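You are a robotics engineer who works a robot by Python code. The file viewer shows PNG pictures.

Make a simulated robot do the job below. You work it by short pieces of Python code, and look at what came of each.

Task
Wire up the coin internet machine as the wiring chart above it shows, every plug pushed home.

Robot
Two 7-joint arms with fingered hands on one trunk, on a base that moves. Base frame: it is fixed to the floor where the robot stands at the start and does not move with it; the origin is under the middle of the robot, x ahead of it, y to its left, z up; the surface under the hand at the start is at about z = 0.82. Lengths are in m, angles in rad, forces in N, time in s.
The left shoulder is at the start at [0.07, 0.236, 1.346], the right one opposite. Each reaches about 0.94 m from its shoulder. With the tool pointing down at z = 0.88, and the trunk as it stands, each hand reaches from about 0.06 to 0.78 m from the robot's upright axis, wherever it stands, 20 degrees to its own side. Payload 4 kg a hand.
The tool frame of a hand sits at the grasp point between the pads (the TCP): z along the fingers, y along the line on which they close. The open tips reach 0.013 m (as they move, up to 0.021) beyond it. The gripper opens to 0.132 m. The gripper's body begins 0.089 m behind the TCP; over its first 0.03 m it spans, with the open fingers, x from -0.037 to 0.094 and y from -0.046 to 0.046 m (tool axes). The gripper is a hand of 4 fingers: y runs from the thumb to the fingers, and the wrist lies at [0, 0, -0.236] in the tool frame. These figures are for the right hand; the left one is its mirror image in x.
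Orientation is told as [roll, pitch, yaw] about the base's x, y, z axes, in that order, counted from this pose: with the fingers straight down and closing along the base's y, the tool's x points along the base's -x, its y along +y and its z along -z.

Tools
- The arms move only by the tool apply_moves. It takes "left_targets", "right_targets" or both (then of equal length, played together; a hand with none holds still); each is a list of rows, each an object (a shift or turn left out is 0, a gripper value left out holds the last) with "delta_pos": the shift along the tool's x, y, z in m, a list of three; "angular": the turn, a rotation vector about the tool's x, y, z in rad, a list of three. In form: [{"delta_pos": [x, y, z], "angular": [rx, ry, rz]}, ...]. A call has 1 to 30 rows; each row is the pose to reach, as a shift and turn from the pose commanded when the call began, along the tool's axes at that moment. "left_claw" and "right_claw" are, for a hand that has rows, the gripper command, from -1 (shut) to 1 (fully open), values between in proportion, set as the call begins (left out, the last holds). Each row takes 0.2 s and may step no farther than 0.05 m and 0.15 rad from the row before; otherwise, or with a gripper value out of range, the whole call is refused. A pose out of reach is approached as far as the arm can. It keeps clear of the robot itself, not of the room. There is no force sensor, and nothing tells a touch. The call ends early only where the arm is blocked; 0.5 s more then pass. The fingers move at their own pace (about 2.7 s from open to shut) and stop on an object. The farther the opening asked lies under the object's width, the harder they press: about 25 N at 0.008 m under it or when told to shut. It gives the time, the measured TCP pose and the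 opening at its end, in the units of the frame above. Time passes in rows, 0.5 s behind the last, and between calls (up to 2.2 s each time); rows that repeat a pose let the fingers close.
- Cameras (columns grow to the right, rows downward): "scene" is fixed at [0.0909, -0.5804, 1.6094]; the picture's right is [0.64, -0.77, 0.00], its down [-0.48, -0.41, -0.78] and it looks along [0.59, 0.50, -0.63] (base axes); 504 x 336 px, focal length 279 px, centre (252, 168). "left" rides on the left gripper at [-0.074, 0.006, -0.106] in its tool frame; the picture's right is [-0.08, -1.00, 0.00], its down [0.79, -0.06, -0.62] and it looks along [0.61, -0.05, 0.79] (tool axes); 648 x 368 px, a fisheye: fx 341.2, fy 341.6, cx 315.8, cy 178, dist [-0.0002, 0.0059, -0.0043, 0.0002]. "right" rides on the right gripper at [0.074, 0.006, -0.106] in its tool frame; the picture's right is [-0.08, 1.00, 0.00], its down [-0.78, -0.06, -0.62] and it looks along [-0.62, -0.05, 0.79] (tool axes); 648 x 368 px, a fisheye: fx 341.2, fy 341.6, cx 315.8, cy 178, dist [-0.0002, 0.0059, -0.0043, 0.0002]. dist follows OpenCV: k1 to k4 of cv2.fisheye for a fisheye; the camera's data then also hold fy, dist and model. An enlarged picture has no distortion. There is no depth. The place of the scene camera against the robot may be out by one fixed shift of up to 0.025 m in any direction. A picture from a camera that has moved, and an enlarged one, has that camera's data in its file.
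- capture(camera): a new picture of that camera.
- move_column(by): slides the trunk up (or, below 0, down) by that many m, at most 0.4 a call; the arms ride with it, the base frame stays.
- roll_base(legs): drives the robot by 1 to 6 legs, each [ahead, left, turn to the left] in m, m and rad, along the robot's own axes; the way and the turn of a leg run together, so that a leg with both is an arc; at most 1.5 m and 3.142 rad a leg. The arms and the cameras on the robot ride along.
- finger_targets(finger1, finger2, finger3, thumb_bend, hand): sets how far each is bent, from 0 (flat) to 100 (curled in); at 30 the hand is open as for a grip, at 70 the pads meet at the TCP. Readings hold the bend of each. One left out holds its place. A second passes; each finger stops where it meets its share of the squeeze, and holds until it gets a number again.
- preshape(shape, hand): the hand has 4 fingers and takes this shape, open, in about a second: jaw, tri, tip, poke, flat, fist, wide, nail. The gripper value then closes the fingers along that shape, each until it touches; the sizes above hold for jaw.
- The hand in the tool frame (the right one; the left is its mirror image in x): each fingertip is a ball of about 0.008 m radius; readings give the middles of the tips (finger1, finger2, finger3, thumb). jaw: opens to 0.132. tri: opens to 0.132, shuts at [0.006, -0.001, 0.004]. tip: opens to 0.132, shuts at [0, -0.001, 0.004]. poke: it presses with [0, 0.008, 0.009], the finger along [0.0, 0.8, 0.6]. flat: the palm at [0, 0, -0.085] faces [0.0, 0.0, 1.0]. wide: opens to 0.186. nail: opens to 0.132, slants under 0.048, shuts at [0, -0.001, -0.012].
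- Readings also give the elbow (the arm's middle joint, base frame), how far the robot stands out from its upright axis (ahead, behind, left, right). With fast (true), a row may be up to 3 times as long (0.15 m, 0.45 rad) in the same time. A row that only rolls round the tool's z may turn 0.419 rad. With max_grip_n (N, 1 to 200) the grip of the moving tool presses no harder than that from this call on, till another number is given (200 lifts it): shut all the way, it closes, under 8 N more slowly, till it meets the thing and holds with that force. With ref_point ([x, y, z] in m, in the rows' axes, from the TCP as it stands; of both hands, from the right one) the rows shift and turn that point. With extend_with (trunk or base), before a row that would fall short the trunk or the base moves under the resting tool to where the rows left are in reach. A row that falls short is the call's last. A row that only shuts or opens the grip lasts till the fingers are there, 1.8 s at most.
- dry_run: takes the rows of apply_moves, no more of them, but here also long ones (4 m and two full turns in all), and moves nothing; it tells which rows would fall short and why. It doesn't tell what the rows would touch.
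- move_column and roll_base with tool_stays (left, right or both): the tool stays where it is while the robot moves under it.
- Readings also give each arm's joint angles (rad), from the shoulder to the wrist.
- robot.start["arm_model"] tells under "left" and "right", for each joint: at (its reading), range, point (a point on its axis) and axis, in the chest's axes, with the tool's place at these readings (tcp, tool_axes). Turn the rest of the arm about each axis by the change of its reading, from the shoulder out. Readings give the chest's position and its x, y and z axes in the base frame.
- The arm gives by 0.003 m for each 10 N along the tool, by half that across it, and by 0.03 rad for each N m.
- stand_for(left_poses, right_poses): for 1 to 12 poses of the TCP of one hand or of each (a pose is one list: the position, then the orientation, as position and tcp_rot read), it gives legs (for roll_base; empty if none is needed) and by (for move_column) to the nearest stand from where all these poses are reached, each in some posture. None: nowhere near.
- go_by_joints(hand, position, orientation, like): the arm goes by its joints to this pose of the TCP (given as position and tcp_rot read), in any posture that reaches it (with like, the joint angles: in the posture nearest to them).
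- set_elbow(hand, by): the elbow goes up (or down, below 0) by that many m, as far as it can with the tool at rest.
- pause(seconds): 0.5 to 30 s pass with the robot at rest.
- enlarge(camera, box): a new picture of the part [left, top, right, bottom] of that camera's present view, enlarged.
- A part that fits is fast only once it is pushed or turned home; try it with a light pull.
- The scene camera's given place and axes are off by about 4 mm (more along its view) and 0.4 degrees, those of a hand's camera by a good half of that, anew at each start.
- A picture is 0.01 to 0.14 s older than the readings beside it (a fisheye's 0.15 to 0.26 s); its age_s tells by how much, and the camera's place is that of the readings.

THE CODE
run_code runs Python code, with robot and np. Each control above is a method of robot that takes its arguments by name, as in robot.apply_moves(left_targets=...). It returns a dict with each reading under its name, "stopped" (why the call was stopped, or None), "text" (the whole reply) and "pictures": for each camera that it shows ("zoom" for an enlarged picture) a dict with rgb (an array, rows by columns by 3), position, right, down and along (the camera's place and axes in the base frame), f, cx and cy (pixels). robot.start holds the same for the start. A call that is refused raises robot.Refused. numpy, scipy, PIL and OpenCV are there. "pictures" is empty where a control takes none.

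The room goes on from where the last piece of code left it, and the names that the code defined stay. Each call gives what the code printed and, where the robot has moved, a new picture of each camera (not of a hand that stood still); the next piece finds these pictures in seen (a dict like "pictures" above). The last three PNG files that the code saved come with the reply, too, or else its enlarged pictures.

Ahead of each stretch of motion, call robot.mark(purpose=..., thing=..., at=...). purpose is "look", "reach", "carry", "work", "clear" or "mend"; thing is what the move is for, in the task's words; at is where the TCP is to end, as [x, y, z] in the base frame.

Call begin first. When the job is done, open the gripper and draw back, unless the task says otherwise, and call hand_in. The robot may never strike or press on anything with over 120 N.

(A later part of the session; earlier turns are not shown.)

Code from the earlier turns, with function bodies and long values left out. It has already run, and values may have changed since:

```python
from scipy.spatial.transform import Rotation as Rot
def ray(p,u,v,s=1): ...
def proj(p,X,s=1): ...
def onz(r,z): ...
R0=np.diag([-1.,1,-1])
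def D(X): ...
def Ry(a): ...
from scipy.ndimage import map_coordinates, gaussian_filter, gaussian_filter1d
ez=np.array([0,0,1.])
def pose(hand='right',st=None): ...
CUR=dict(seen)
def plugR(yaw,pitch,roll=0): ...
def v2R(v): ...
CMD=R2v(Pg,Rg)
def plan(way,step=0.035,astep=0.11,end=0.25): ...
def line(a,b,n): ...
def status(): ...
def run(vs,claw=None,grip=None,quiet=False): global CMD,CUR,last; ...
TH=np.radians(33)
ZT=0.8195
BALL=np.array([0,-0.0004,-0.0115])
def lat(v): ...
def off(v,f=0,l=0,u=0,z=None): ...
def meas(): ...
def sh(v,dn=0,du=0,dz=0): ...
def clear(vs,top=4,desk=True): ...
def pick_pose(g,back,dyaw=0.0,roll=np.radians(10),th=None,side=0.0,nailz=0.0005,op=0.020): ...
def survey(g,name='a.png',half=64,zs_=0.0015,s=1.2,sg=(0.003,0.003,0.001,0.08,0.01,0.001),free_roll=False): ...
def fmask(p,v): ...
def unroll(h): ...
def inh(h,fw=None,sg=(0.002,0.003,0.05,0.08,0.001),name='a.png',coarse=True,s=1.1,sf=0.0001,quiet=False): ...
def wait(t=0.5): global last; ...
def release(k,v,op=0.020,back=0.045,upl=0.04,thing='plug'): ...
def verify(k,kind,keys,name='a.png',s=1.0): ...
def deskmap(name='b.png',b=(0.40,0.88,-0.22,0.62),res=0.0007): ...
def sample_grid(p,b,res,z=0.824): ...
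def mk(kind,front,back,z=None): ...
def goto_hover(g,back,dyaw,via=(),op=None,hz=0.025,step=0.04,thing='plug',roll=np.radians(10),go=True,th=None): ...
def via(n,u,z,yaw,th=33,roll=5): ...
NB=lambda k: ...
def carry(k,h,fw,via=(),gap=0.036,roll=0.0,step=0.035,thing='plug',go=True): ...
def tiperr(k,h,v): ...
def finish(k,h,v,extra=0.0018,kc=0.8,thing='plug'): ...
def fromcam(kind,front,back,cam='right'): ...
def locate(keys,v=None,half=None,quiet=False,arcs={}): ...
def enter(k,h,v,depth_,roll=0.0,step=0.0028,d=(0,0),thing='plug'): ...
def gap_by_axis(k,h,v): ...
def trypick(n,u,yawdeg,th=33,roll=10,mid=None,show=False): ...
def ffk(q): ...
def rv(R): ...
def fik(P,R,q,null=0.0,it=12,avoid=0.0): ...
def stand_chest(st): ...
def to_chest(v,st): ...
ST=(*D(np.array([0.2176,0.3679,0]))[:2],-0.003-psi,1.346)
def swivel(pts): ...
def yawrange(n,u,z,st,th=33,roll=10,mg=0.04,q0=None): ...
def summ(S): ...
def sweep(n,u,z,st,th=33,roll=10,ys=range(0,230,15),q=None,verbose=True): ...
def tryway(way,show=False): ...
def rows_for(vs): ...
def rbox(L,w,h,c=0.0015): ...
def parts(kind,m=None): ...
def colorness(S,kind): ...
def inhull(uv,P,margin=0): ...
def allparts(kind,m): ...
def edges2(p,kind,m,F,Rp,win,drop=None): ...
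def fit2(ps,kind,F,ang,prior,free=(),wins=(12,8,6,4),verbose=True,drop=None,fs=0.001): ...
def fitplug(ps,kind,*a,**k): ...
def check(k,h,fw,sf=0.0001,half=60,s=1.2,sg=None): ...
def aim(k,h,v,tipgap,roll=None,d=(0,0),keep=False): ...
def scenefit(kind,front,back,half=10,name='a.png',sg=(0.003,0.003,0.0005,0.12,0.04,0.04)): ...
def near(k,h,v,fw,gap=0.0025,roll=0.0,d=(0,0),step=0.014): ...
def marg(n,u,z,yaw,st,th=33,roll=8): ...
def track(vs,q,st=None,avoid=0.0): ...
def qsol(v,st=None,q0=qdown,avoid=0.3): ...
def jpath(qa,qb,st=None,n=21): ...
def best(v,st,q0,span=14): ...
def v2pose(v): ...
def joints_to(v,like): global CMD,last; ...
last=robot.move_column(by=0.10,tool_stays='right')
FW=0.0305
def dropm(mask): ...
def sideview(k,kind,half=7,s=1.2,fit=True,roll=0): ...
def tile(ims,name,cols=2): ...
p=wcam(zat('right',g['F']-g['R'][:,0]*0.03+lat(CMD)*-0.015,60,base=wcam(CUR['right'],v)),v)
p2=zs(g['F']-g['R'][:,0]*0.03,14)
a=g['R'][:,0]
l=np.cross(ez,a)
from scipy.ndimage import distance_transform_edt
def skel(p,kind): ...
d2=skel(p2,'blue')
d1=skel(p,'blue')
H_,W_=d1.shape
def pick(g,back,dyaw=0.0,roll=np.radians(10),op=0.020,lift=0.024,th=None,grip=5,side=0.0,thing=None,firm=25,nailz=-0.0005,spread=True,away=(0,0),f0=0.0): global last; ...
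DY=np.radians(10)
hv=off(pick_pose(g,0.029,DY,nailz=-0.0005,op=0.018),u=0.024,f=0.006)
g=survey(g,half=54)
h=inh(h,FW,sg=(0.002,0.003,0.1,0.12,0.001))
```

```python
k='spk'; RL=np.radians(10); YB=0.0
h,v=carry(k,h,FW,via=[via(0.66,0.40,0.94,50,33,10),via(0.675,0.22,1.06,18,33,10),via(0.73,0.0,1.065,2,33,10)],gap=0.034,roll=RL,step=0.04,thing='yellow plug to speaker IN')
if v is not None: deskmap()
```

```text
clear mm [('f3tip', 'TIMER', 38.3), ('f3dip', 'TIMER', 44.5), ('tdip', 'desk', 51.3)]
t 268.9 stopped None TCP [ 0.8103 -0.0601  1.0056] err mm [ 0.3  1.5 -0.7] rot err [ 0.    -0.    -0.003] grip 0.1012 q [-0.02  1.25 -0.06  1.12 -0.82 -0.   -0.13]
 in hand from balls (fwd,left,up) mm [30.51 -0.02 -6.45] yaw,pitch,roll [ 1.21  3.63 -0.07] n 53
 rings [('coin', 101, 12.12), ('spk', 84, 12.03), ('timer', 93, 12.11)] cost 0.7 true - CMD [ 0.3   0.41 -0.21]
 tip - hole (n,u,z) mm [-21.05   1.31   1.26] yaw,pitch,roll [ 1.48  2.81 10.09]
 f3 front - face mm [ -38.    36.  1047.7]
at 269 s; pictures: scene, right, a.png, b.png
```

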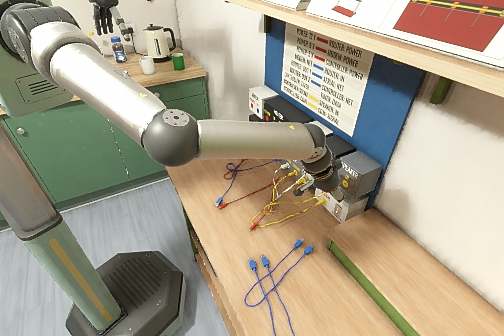

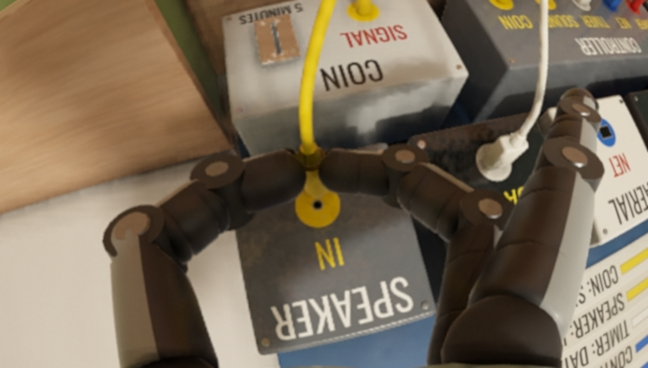

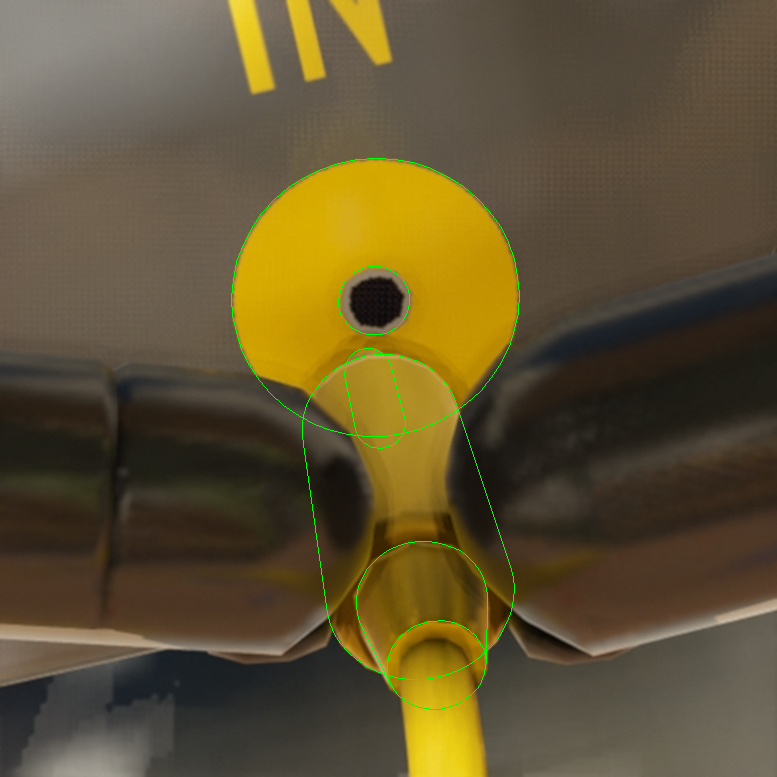

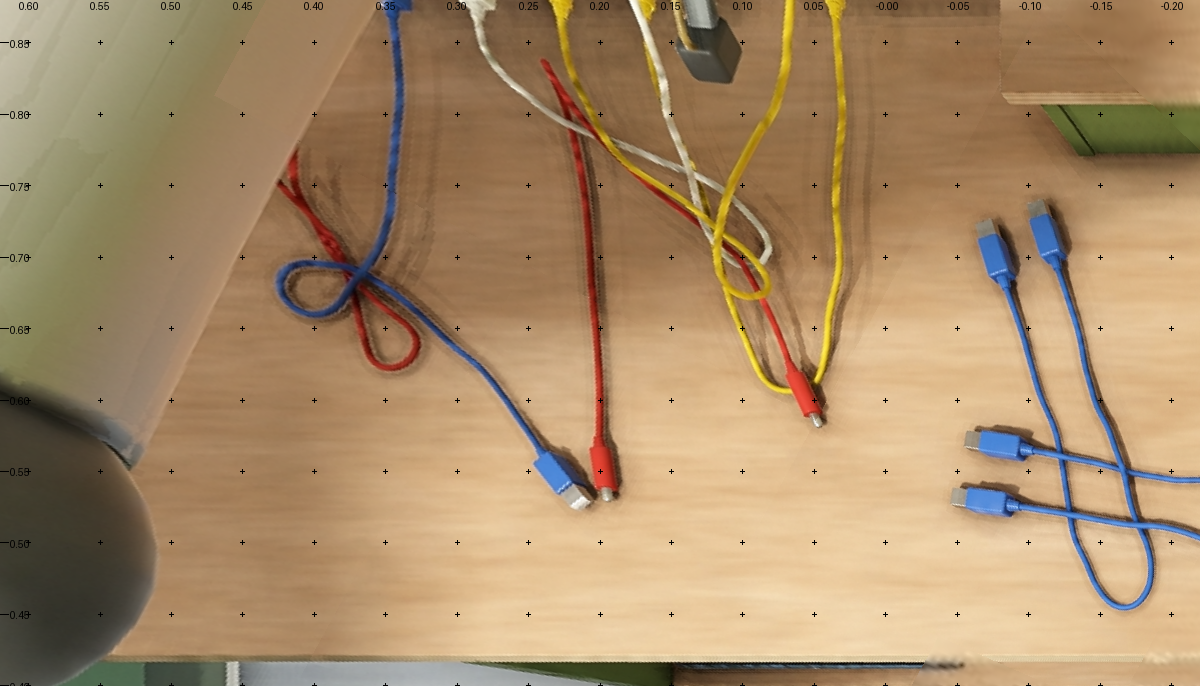

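```python
YB=np.radians(0.5); TN='yellow plug into speaker IN'; dd=(-0.00015,0)
h,v=near(k,h,v,FW,gap=0.002,roll=RL,d=dd)
```

```text
t 270.7 stopped None TCP [ 0.8311 -0.0619  1.0061] err mm [ 2.2  0.5 -0.7] rot err [ 0.001  0.003 -0.003] grip 0.1012 q [ 0.28  1.2  -0.23  0.95 -0.94 -0.06 -0.22]
 in hand from balls (fwd,left,up) mm [30.42  0.01 -6.37] yaw,pitch,roll [ 1.38  3.82 -0.07] n 52
 rings [('spk', 65, 11.72), ('timer', 91, 11.92)] cost 1.64 true - CMD [0.15 0.41 0.05]
 tip - hole (n,u,z) mm [-2.23 -0.03  0.28] yaw,pitch,roll [ 0.74  0.03 10.  ]
 f3 front - face mm [ -15.5   35.1 1047.5]
at 271 s; pictures: scene, right, a.png
```

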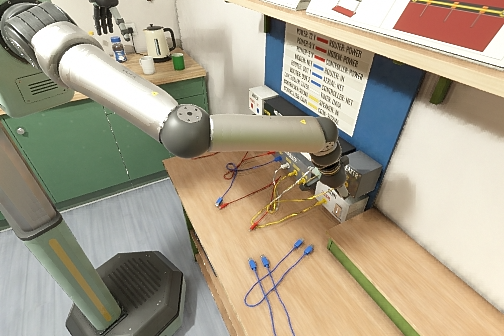

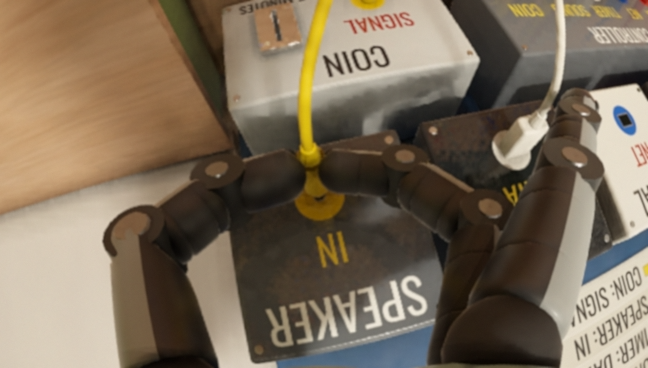

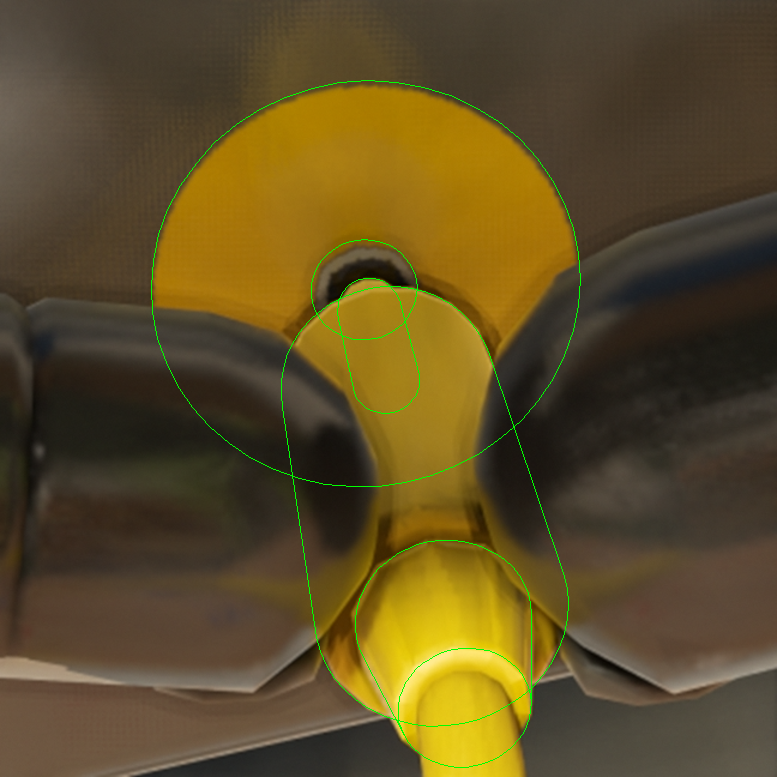

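```python
enter(k,h,v,0.0098,roll=RL,step=0.0028,thing=TN,d=(-0.0001,-0.0001))
h2,v=check(k,h,None,sf=0.0015,half=45)
```

```text
t 272.4 stopped None TCP [ 0.8379 -0.062   1.0061] err mm [-3.1  0.3 -0.4] rot err [0.001 0.006 0.003] grip 0.1013 q [ 0.39  1.17 -0.28  0.87 -0.97 -0.08 -0.27]
 in hand from balls (fwd,left,up) mm [31.77  0.35 -6.25] yaw,pitch,roll [ 2.65  5.56 -0.05] n 53
 rings [('spk', 55, 12.39), ('timer', 92, 12.13)] cost 0.68 true - CMD [-2.68 -0.28  0.21]
 tip - hole (n,u,z) mm [ 8.32 -0.04  0.46] yaw,pitch,roll [1.8  1.77 9.88]
 f3 front - face mm [  -6.4   34.7 1046.8]
at 272 s; pictures: scene, right, a.png
```

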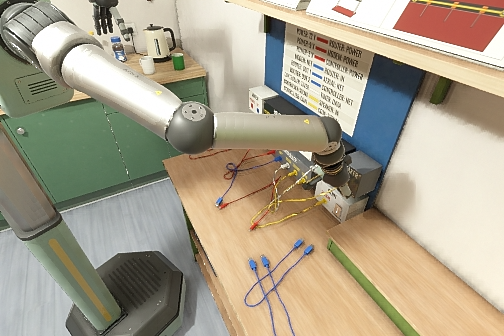

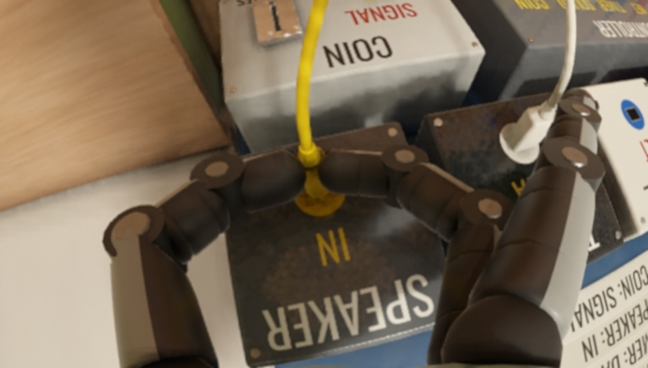

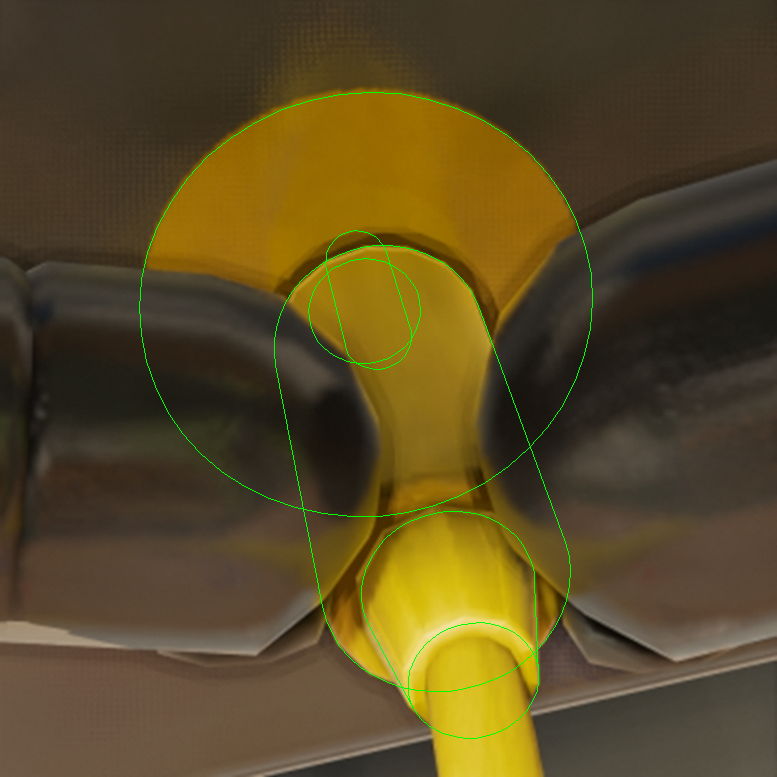

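```python
h3,v=finish(k,h2,v,extra=0.0036,thing=TN); print(gap_by_axis(k,h3,v))
tile(list(sideview(k,'yellow')),'b.png')
```

```text
t 274.3 stopped None TCP [ 0.8445 -0.0618  1.0066] err mm [-4.5 -0.2 -0.6] rot err [0.001 0.007 0.001] grip 0.1013 q [ 0.47  1.15 -0.32  0.8  -0.98 -0.09 -0.31]
 in hand from balls (fwd,left,up) mm [31.82  0.21 -6.06] yaw,pitch,roll [ 2.3   6.01 -0.05] n 54
 rings [('timer', 76, 12.03)] cost 0.16 true - CMD [-4.83 -0.32 -1.06]
 tip - hole (n,u,z) mm [14.21  0.33  0.13] yaw,pitch,roll [1.24 2.08 9.93]
 f3 front - face mm [  -0.3   35.3 1046.4]
(np.float64(-0.0006699498426904723), np.float64(-0.0015243099152029815))
spk ring (20, np.float64(11.18), array([-0. ,  4.8,  2.7])) front - hole [-0.66 -0.28 -0.01] [ 0.3  0.2 -0. ] 9
at 274 s; pictures: scene, right, a.png, b.png
```

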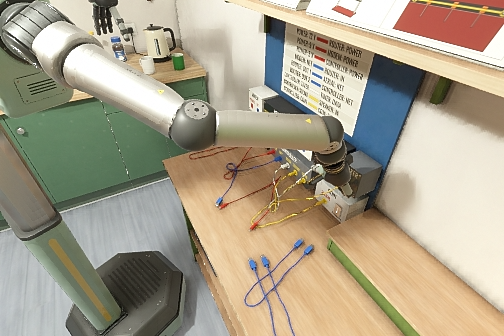

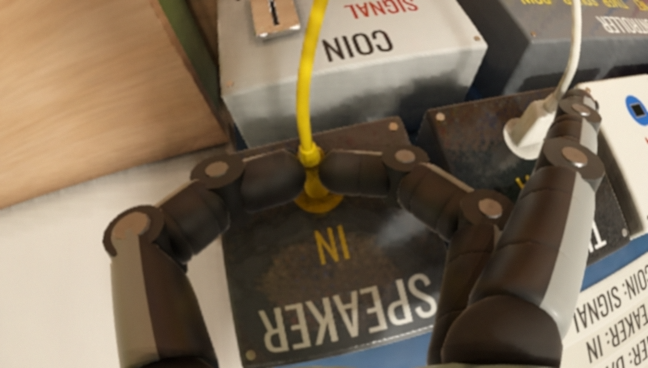

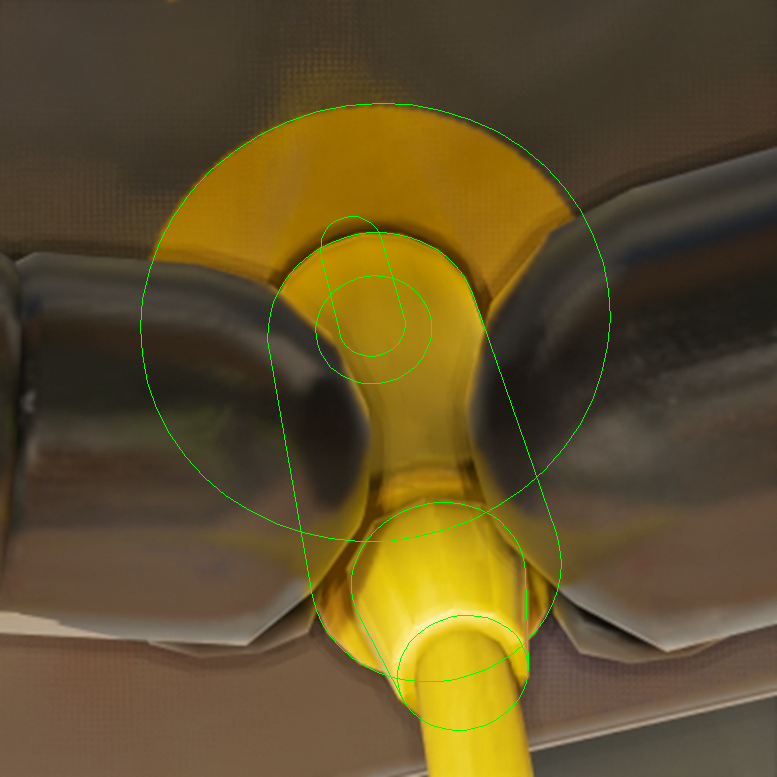

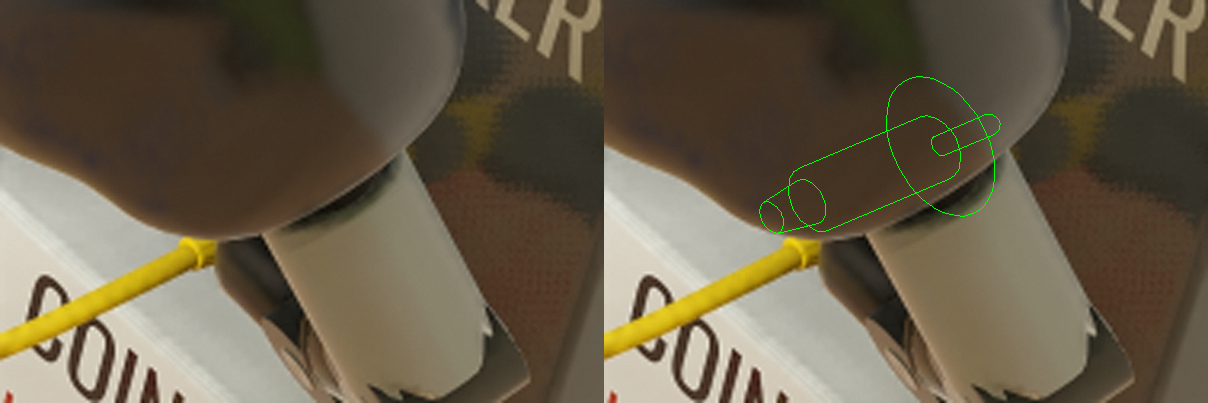

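```python
release(k,v,op=0.019,thing='yellow plug'); wait()
verify(k,'yellow',NB(k)); tile(list(sideview(k,'yellow')),'c.png'); deskmap()
```

```text
t 276.9 stopped None TCP [ 0.8004 -0.0684  1.0455] err mm [ 1.1  0.8 -0.2] rot err [-0.001  0.004  0.001] grip 0.0184 q [-0.1   1.35  0.01  1.19 -0.9   0.02 -0.02]
t 277.4 stopped None TCP [ 0.8005 -0.0685  1.0455] err mm [ 1.2  0.7 -0.2] rot err [-0.001  0.004  0.001] grip 0.0184 q [-0.1   1.35  0.01  1.19 -0.9   0.02 -0.02]
spk front - hole mm [-0.34 -0.18  0.44] [-0.2  1.8 -0. ]
spk ring (77, np.float64(12.06), array([-0. , -0.2,  0. ])) front - hole [-0.34 -0.14 -0.  ] [-0.1  0.   0. ] 29
at 277 s; pictures: scene, right, a.png, c.png, b.png
```

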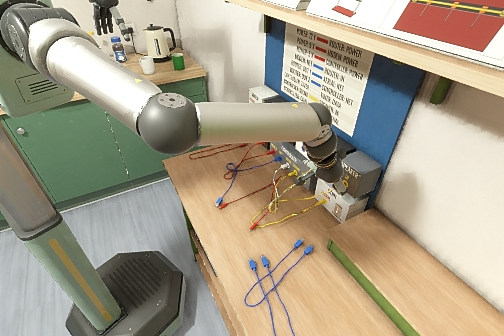

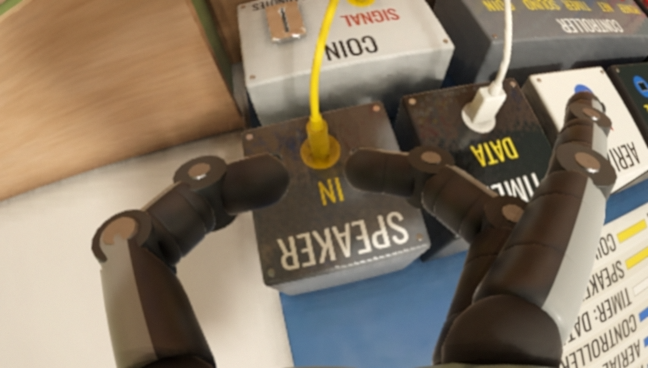

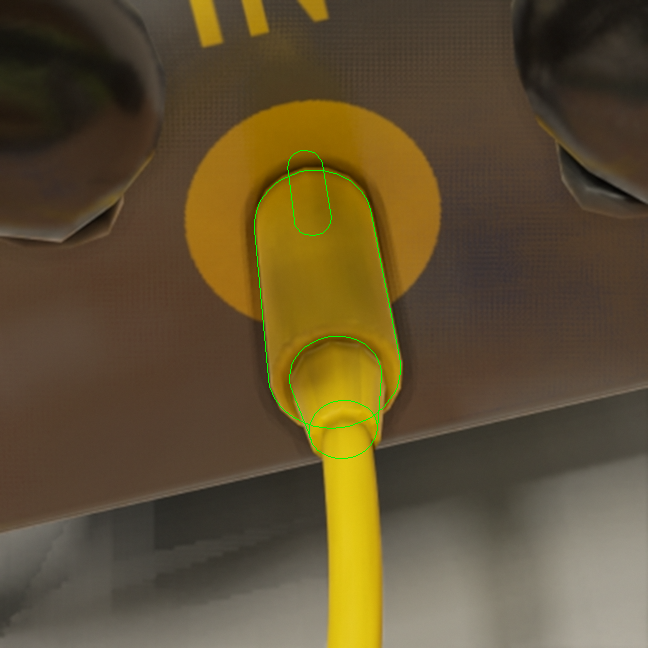

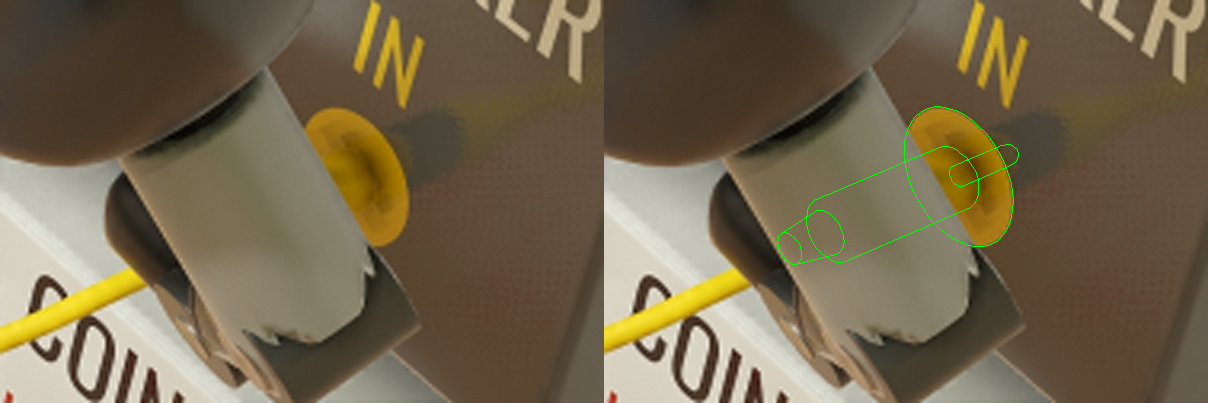

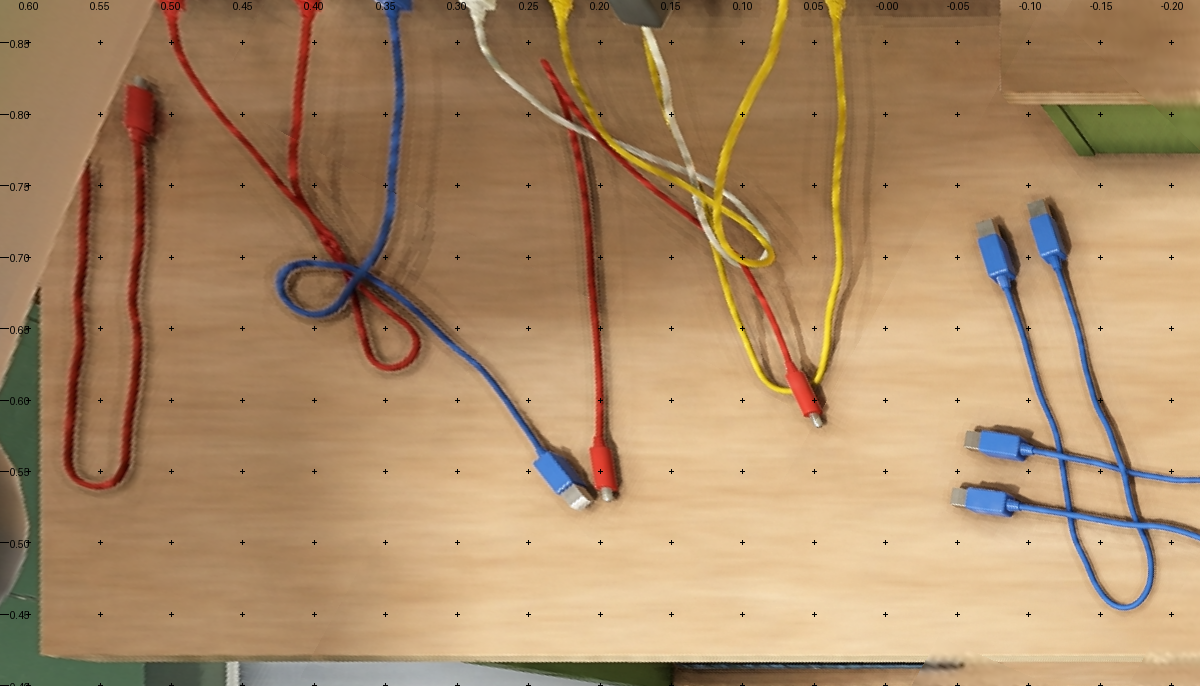

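```python
g=scenefit('red',(0.819,0.522),(0.79,0.523),name='b.png')
gp=pick_pose(g,0.029,0); w=off(gp,u=0.16,f=-0.035)
way=[via(0.735,-0.01,1.075,0,31,10),via(0.70,0.28,1.05,0,33,10),w]
vs=plan(way,step=0.045); clear(vs); ok=tryway(way); print(ok)
if ok:
    robot.mark(purpose='reach',thing='red cable, first plug',at=gp[:3].tolist())
    run(vs,quiet=True)
    last=robot.move_column(by=-0.10); CMD=off(CMD,u=-0.10); status(); print(last['chest position'])
    vm=meas(); print(D(vm[:3]-CMD[:3]))
```

```text
red F [0.8166 0.5198 0.8247] yaw,pitch,roll deg [-4.61  0.26 -0.  ] {} sd [0.7  0.63 0.49] [3.72 2.67 0.06] n [48] cost 1.9
 clear mm [('f3tip', 'TIMER', 62.3), ('f3dip', 'TIMER', 71.1), ('f3dip', 'SPK', 78.9), ('f3tip', 'SPK', 80.2)]
True
t 283.7 stopped None TCP [0.7558 0.5251 0.8848] err mm [-2.1 -0.3  0. ] rot err [0.004 0.    0.005] grip 0.0184 q [ 0.67  0.42 -0.82  1.48 -0.79 -1.18  0.47]
[0.2246, 0.3666, 1.3444]
[-0.0021 -0.0003  0.    ]
at 284 s; pictures: scene, right, left, b.png
```

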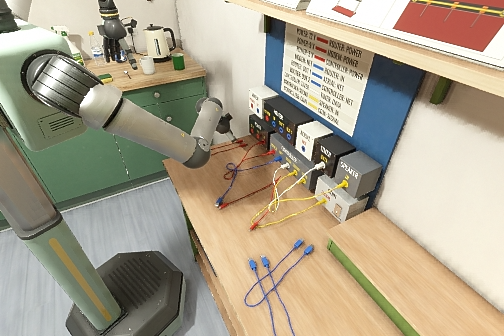

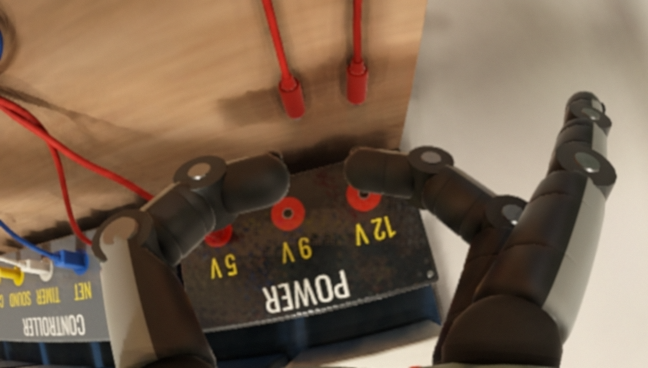

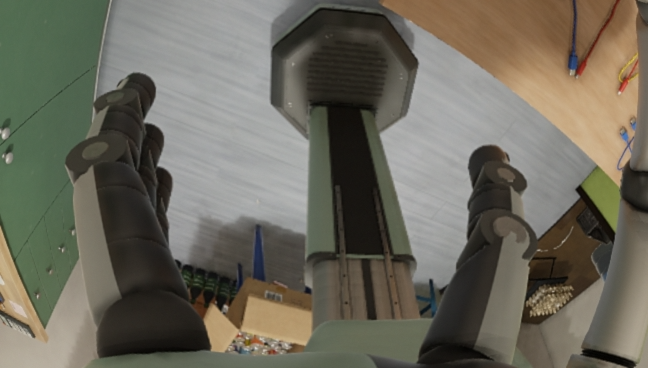

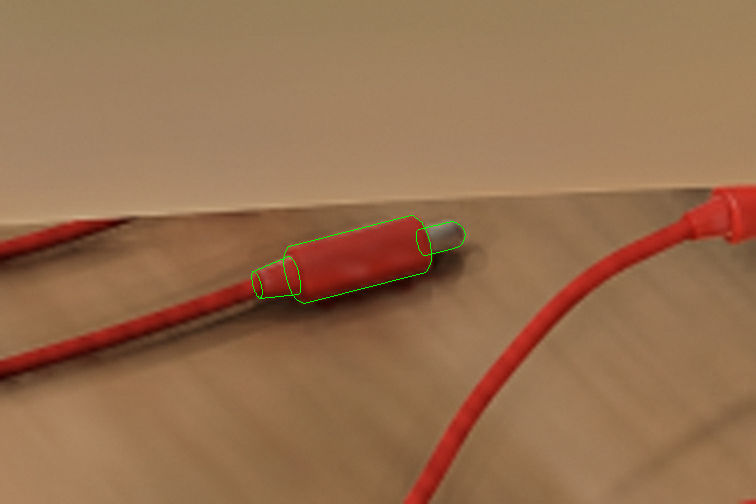

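```python
ST=(ST[0],ST[1],ST[2],last['chest position'][2])
g=survey(g,half=40,name=None)
hv=off(pick_pose(g,0.029,0),u=0.025); print(tryway([hv,pick_pose(g,0.029,0)]))
vs=plan([off(hv,u=0.012,f=-0.008),hv],step=0.025); clear(vs); run(vs,quiet=True); wait()
g=survey(g,half=54)
```

```text
red F [0.8162 0.5179 0.8271] yaw,pitch,roll deg [-3.52  0.23 -0.03] {} sd [0.37 0.18 0.22] [0.1  0.29 0.06] n [152] cost 4.1
 from balls [ 65.9  -0.6 -67.1] yaw rel 1.0
True
 clear mm [('tdip', 'desk', 28.9), ('f1tip', 'desk', 36.4), ('f2dip', 'desk', 41.8), ('f1dip', 'desk', 45.8)]
t 285.7 stopped None TCP [0.7917 0.5203 0.8503] err mm [-0.5  0.2  0.5] rot err [0.002 0.002 0.   ] grip 0.0184 q [ 0.73  0.43 -0.93  1.3  -0.62 -1.02  0.36]
red F [0.8167 0.5181 0.8269] yaw,pitch,roll deg [-3.5   0.26 -0.02] {} sd [0.29 0.13 0.14] [0.09 0.25 0.06] n [151] cost 3.2
 from balls [ 31.1   1.4 -32.5] yaw rel 0.0
at 286 s; pictures: scene, right, a.png
```

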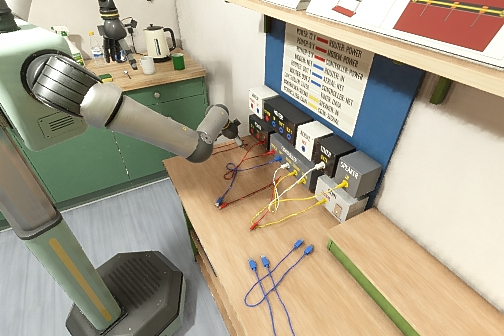

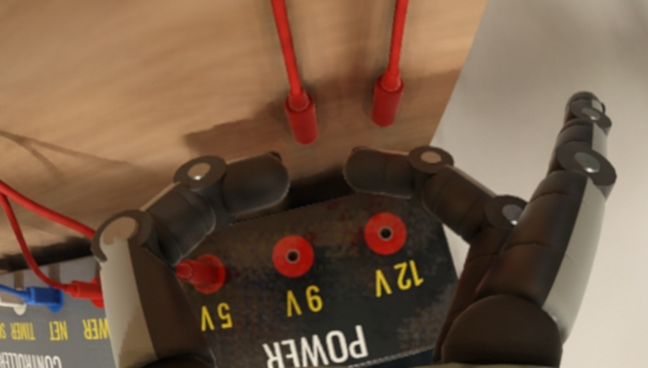

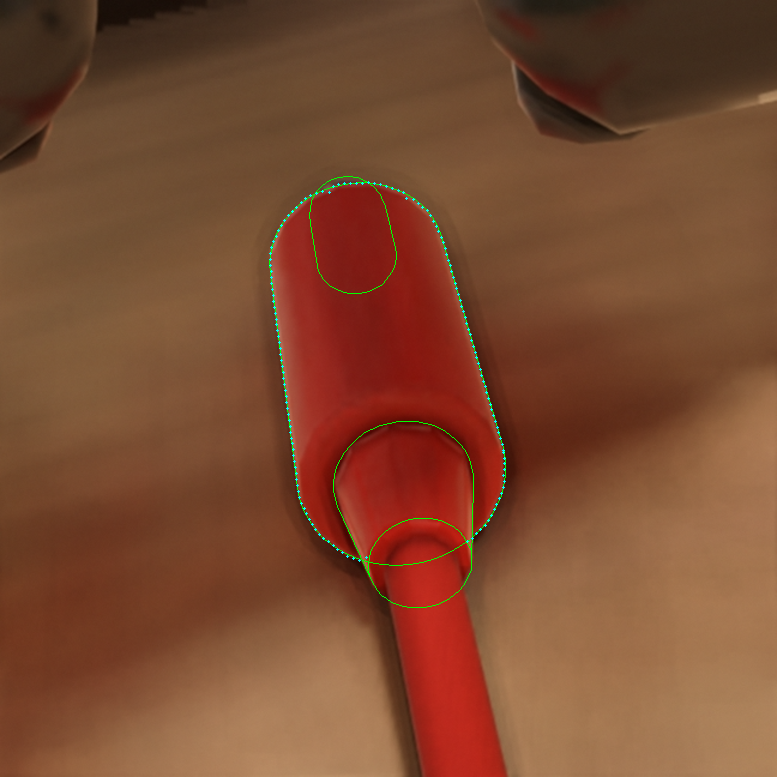

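```python
g['F']=g['F']+g['R'][:,0]*0.0008-ez*0.0005
h=pick(g,0.029,0,op=0.0184,lift=0.024,thing='red cable, first plug',away=(-0.008,-0.002))
h=inh(h,FW,sg=(0.002,0.003,0.08,0.12,0.001))
```

```text
clear mm [('tdip', 'desk', 2.8), ('f1tip', 'desk', 10.2), ('f2dip', 'desk', 15.6)]
 down err [-1.   0.3  0.1] shut err [-0.9  0.9  0.2] grip 0.0056 [19.0, 74.0, 19.0, 89.0]
 firm 0.0037 [[-0.0003, 0.0098, -0.0104], [0.0003, -0.0138, -0.012]]
t 292.6 stopped None TCP [0.7844 0.5174 0.8534] err mm [-1.2 -1.  -1.1] rot err [ 0.002  0.002 -0.   ] grip 0.1039 q [ 0.71  0.44 -0.91  1.34 -0.64 -1.05  0.37]
[[0.0235, 0.1031, -0.0122], [-0.0003, 0.0098, -0.0104], [-0.0233, 0.1032, -0.0127], [0.0003, -0.0138, -0.012]] [0.0, 74.0, 1.0, 89.0]
 in hand from balls (fwd,left,up) mm [30.53  0.08 -9.14] yaw,pitch,roll [ 1.25 -3.99  0.03] n 66
at 293 s; pictures: scene, right, a.png
```

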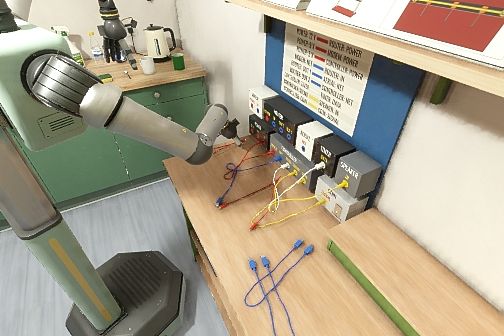

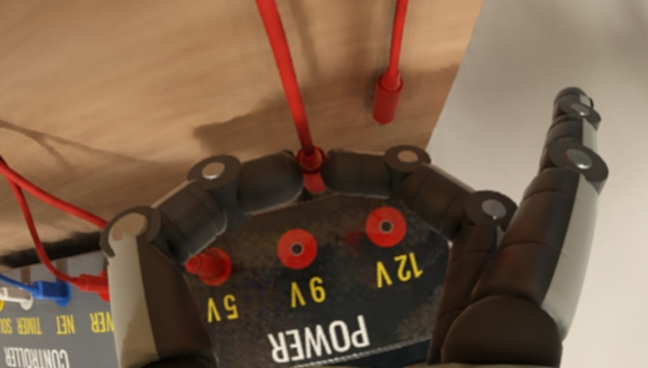

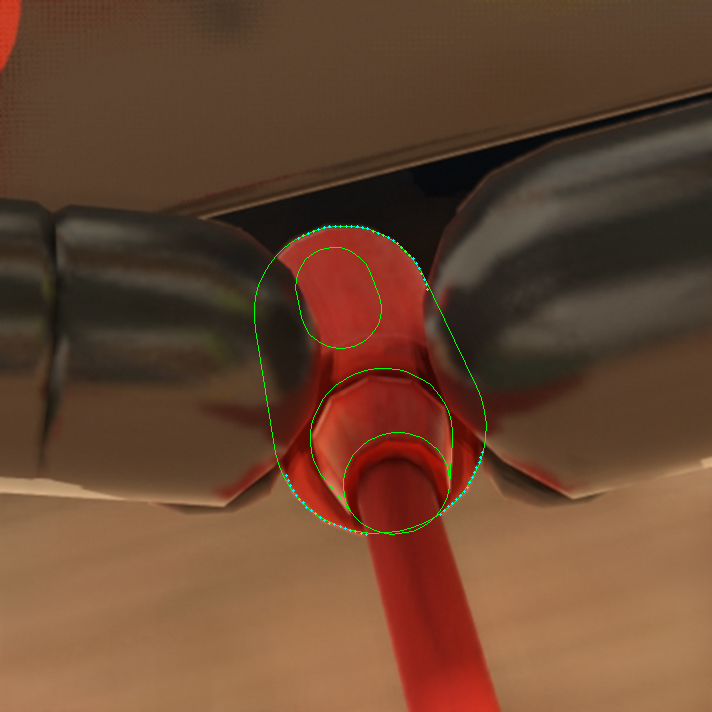

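```python
k='r_pow'; RL=np.radians(5)
h,v=carry(k,h,FW,via=[via(0.775,0.508,0.915,-3,34,9),via(0.778,0.445,0.985,-2,36,6)],gap=0.032,roll=RL,step=0.035,thing='red plug to router POWER')
if v is not None: deskmap()
```

```text
clear mm [('f3tip', 'MODEM', 34.2), ('f3dip', 'MODEM', 42.4), ('tdip', 'desk', 48.0)]
t 296.0 stopped None TCP [0.8115 0.4151 1.0057] err mm [-0.6 -1.6 -0.3] rot err [-0.001 -0.001  0.002] grip 0.1046 q [ 0.58  0.32 -0.14  1.61 -1.35 -1.42  0.31]
 in hand from balls (fwd,left,up) mm [30.5   0.16 -8.3 ] yaw,pitch,roll [ 1.4  -1.84  0.06] n 68
 rings [('c_timer', 89, 12.11), ('c_net', 80, 12.08), ('c_pow', 98, 12.08), ('out2', 120, 12.09), ('r_pow', 66, 12.14), ('m_net', 77, 12.13), ('m_pow', 85, 12.01)] cost 1.6 true - CMD [-0.82  0.17  0.03]
 tip - hole (n,u,z) mm [-23.41   0.07   1.23] yaw,pitch,roll [0.03 2.17 4.89]
 f3 front - face mm [ -36.2  517.7 1038.3]
at 296 s; pictures: scene, right, a.png, b.png
```

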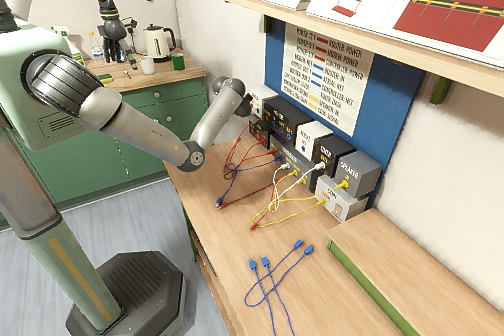

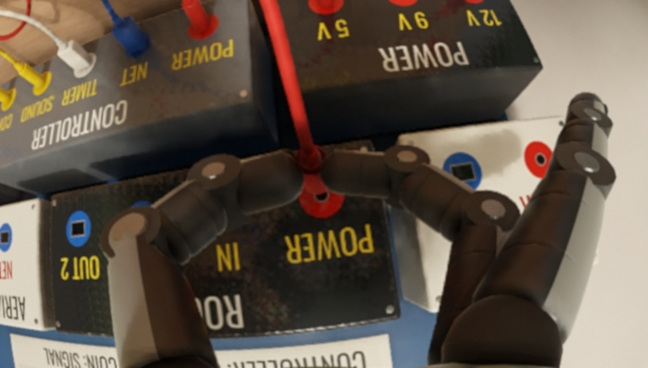

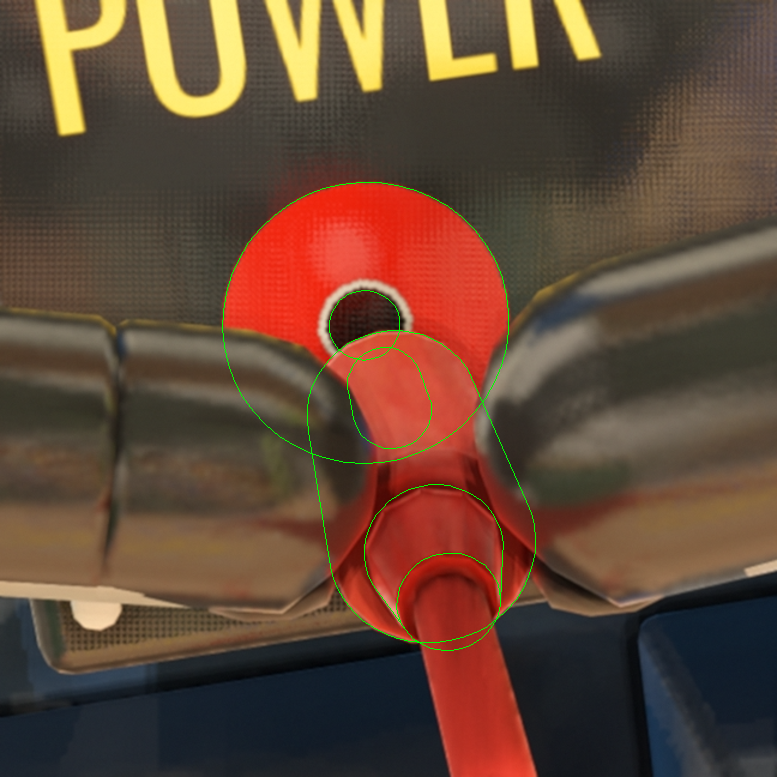

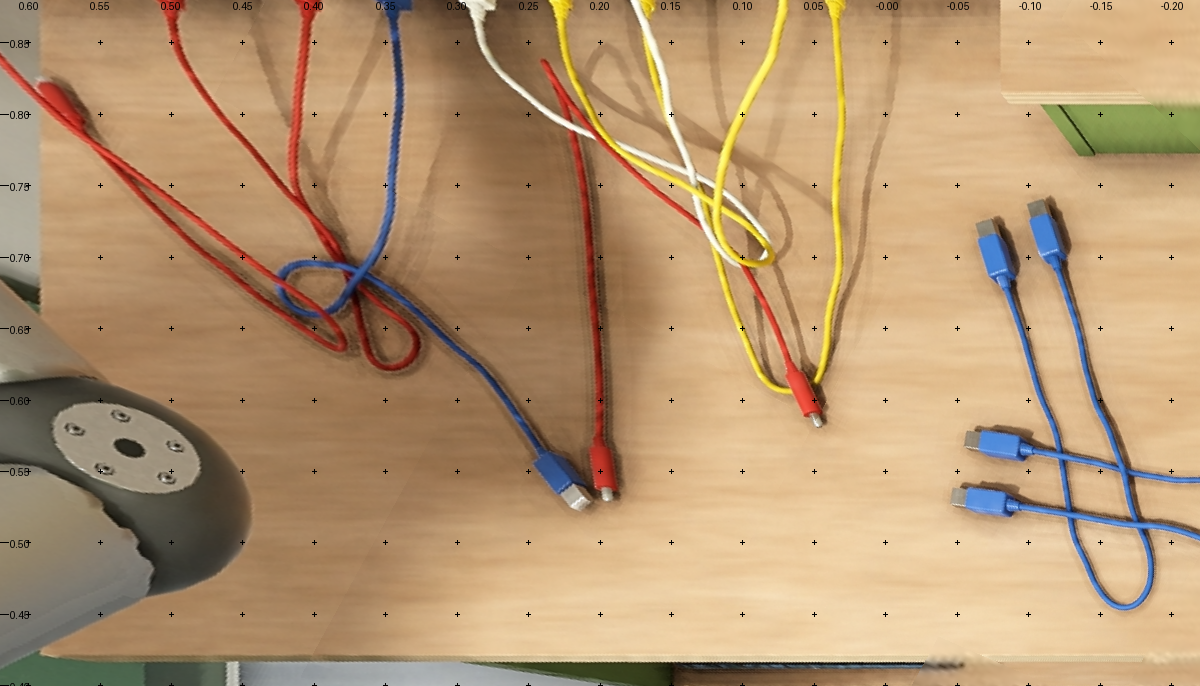

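```python
YB=0.0; TN='red plug into router POWER'; dd=(-0.0001,0)
h,v=near(k,h,v,FW,gap=0.002,roll=RL,d=dd)
```

```text
t 297.7 stopped None TCP [0.8332 0.4166 1.0049] err mm [-0.3 -0.  -1.1] rot err [ 0.001 -0.004  0.002] grip 0.1046 q [ 0.61  0.28 -0.08  1.53 -1.23 -1.44  0.11]
 in hand from balls (fwd,left,up) mm [30.61  0.17 -8.21] yaw,pitch,roll [ 1.43 -1.57  0.05] n 68
 rings [('c_timer', 89, 12.08), ('c_net', 80, 12.05), ('c_pow', 98, 12.05), ('out2', 120, 12.1), ('out1', 67, 12.2), ('r_pow', 47, 12.48), ('m_net', 120, 12.03), ('m_pow', 57, 12.16)] cost 3.14 true - CMD [-0.68  1.34  0.57]
 tip - hole (n,u,z) mm [-1.75  1.08  0.74] yaw,pitch,roll [0.05 0.36 5.19]
 f3 front - face mm [ -13.6  518.5 1039. ]
at 298 s; pictures: scene, right, a.png
```

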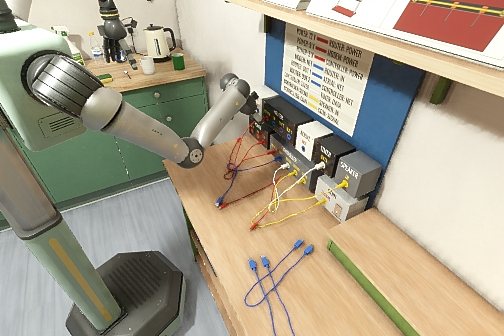

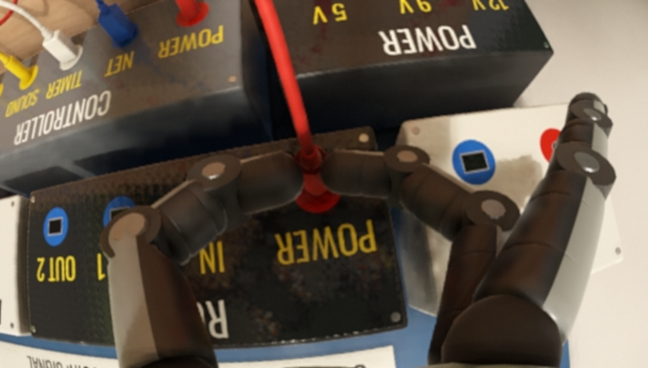

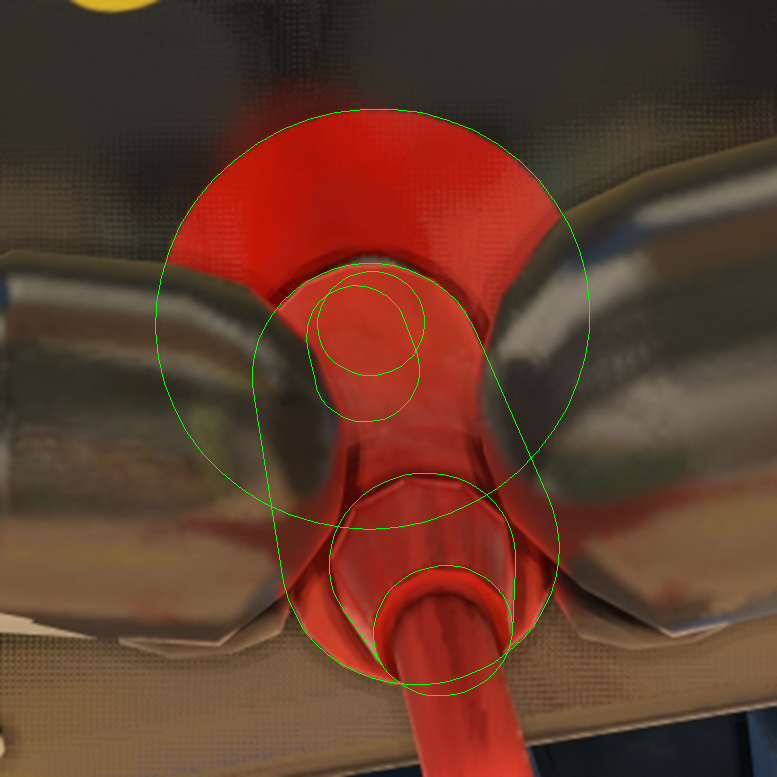

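```python
enter(k,h,v,0.0075,roll=RL,step=0.0027,thing=TN,d=(-0.0001,0.0001))
h2,v=check(k,h,None,sf=0.001,half=45)
```

```text
t 299.5 stopped None TCP [0.8407 0.4165 1.005 ] err mm [-2.   1.1 -0.6] rot err [-0.001  0.001 -0.   ] grip 0.1046 q [ 0.64  0.29 -0.1   1.48 -1.21 -1.43  0.1 ]
 in hand from balls (fwd,left,up) mm [31.87  0.06 -8.19] yaw,pitch,roll [1.34 0.01 0.08] n 67
 rings [('c_timer', 89, 11.98), ('c_net', 79, 11.96), ('c_pow', 98, 11.96), ('out2', 120, 11.98), ('out1', 71, 12.06), ('r_pow', 48, 12.16), ('m_net', 120, 11.97), ('m_pow', 42, 12.14)] cost 1.83 true - CMD [-3.35  1.73  0.2 ]
 tip - hole (n,u,z) mm [ 6.08 -0.07 -0.1 ] yaw,pitch,roll [-0.53  1.36  4.91]
 f3 front - face mm [  -6.1  517.8 1037.5]
at 300 s; pictures: scene, right, a.png
```

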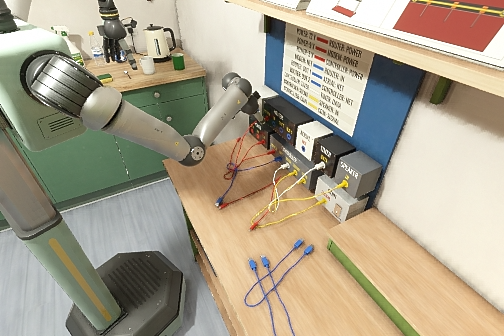

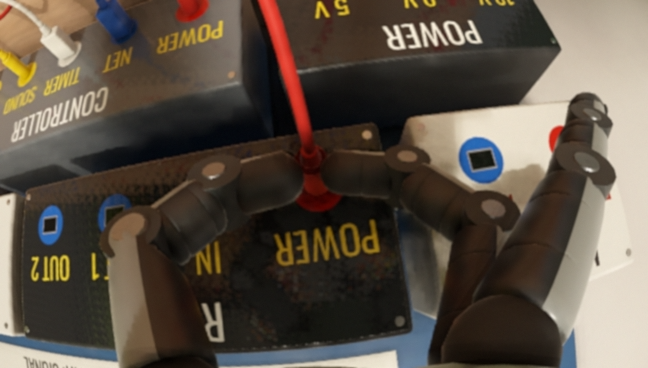

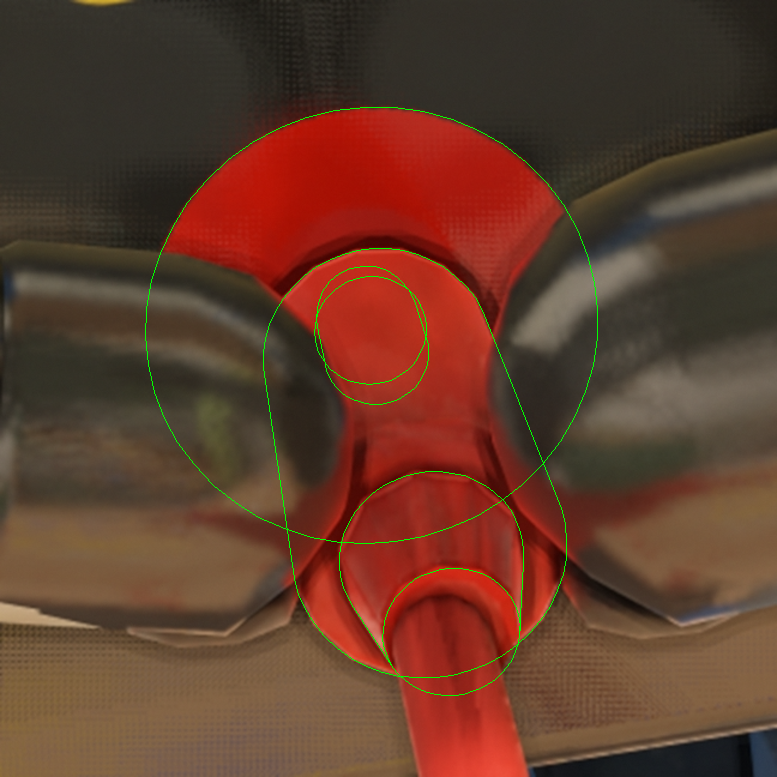

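```python
h3,v=finish(k,h2,v,extra=0.0036,thing=TN); print(gap_by_axis(k,h3,v))
```

```text
t 301.4 stopped None TCP [0.8494 0.4154 1.0071] err mm [-0.3  0.2  0.9] rot err [-0.002 -0.     0.006] grip 0.1046 q [ 0.65  0.31 -0.12  1.46 -1.18 -1.4   0.08]
 in hand from balls (fwd,left,up) mm [ 32.28  -0.65 -11.93] yaw,pitch,roll [0.26 5.12 0.07] n 50
 rings [('c_timer', 90, 11.95), ('c_net', 78, 11.92), ('out2', 120, 11.96), ('out1', 94, 11.98), ('m_net', 120, 11.97)] cost 1.52 true - CMD [-1.6   1.41  0.35]
 tip - hole (n,u,z) mm [15.28 -1.04 -2.27] yaw,pitch,roll [-1.65  6.45  4.82]
 f3 front - face mm [   1.8  517.9 1038.3]
(np.float64(0.004249866664496507), np.float64(-0.0058424264234511955))
at 302 s; pictures: scene, right, a.png
```

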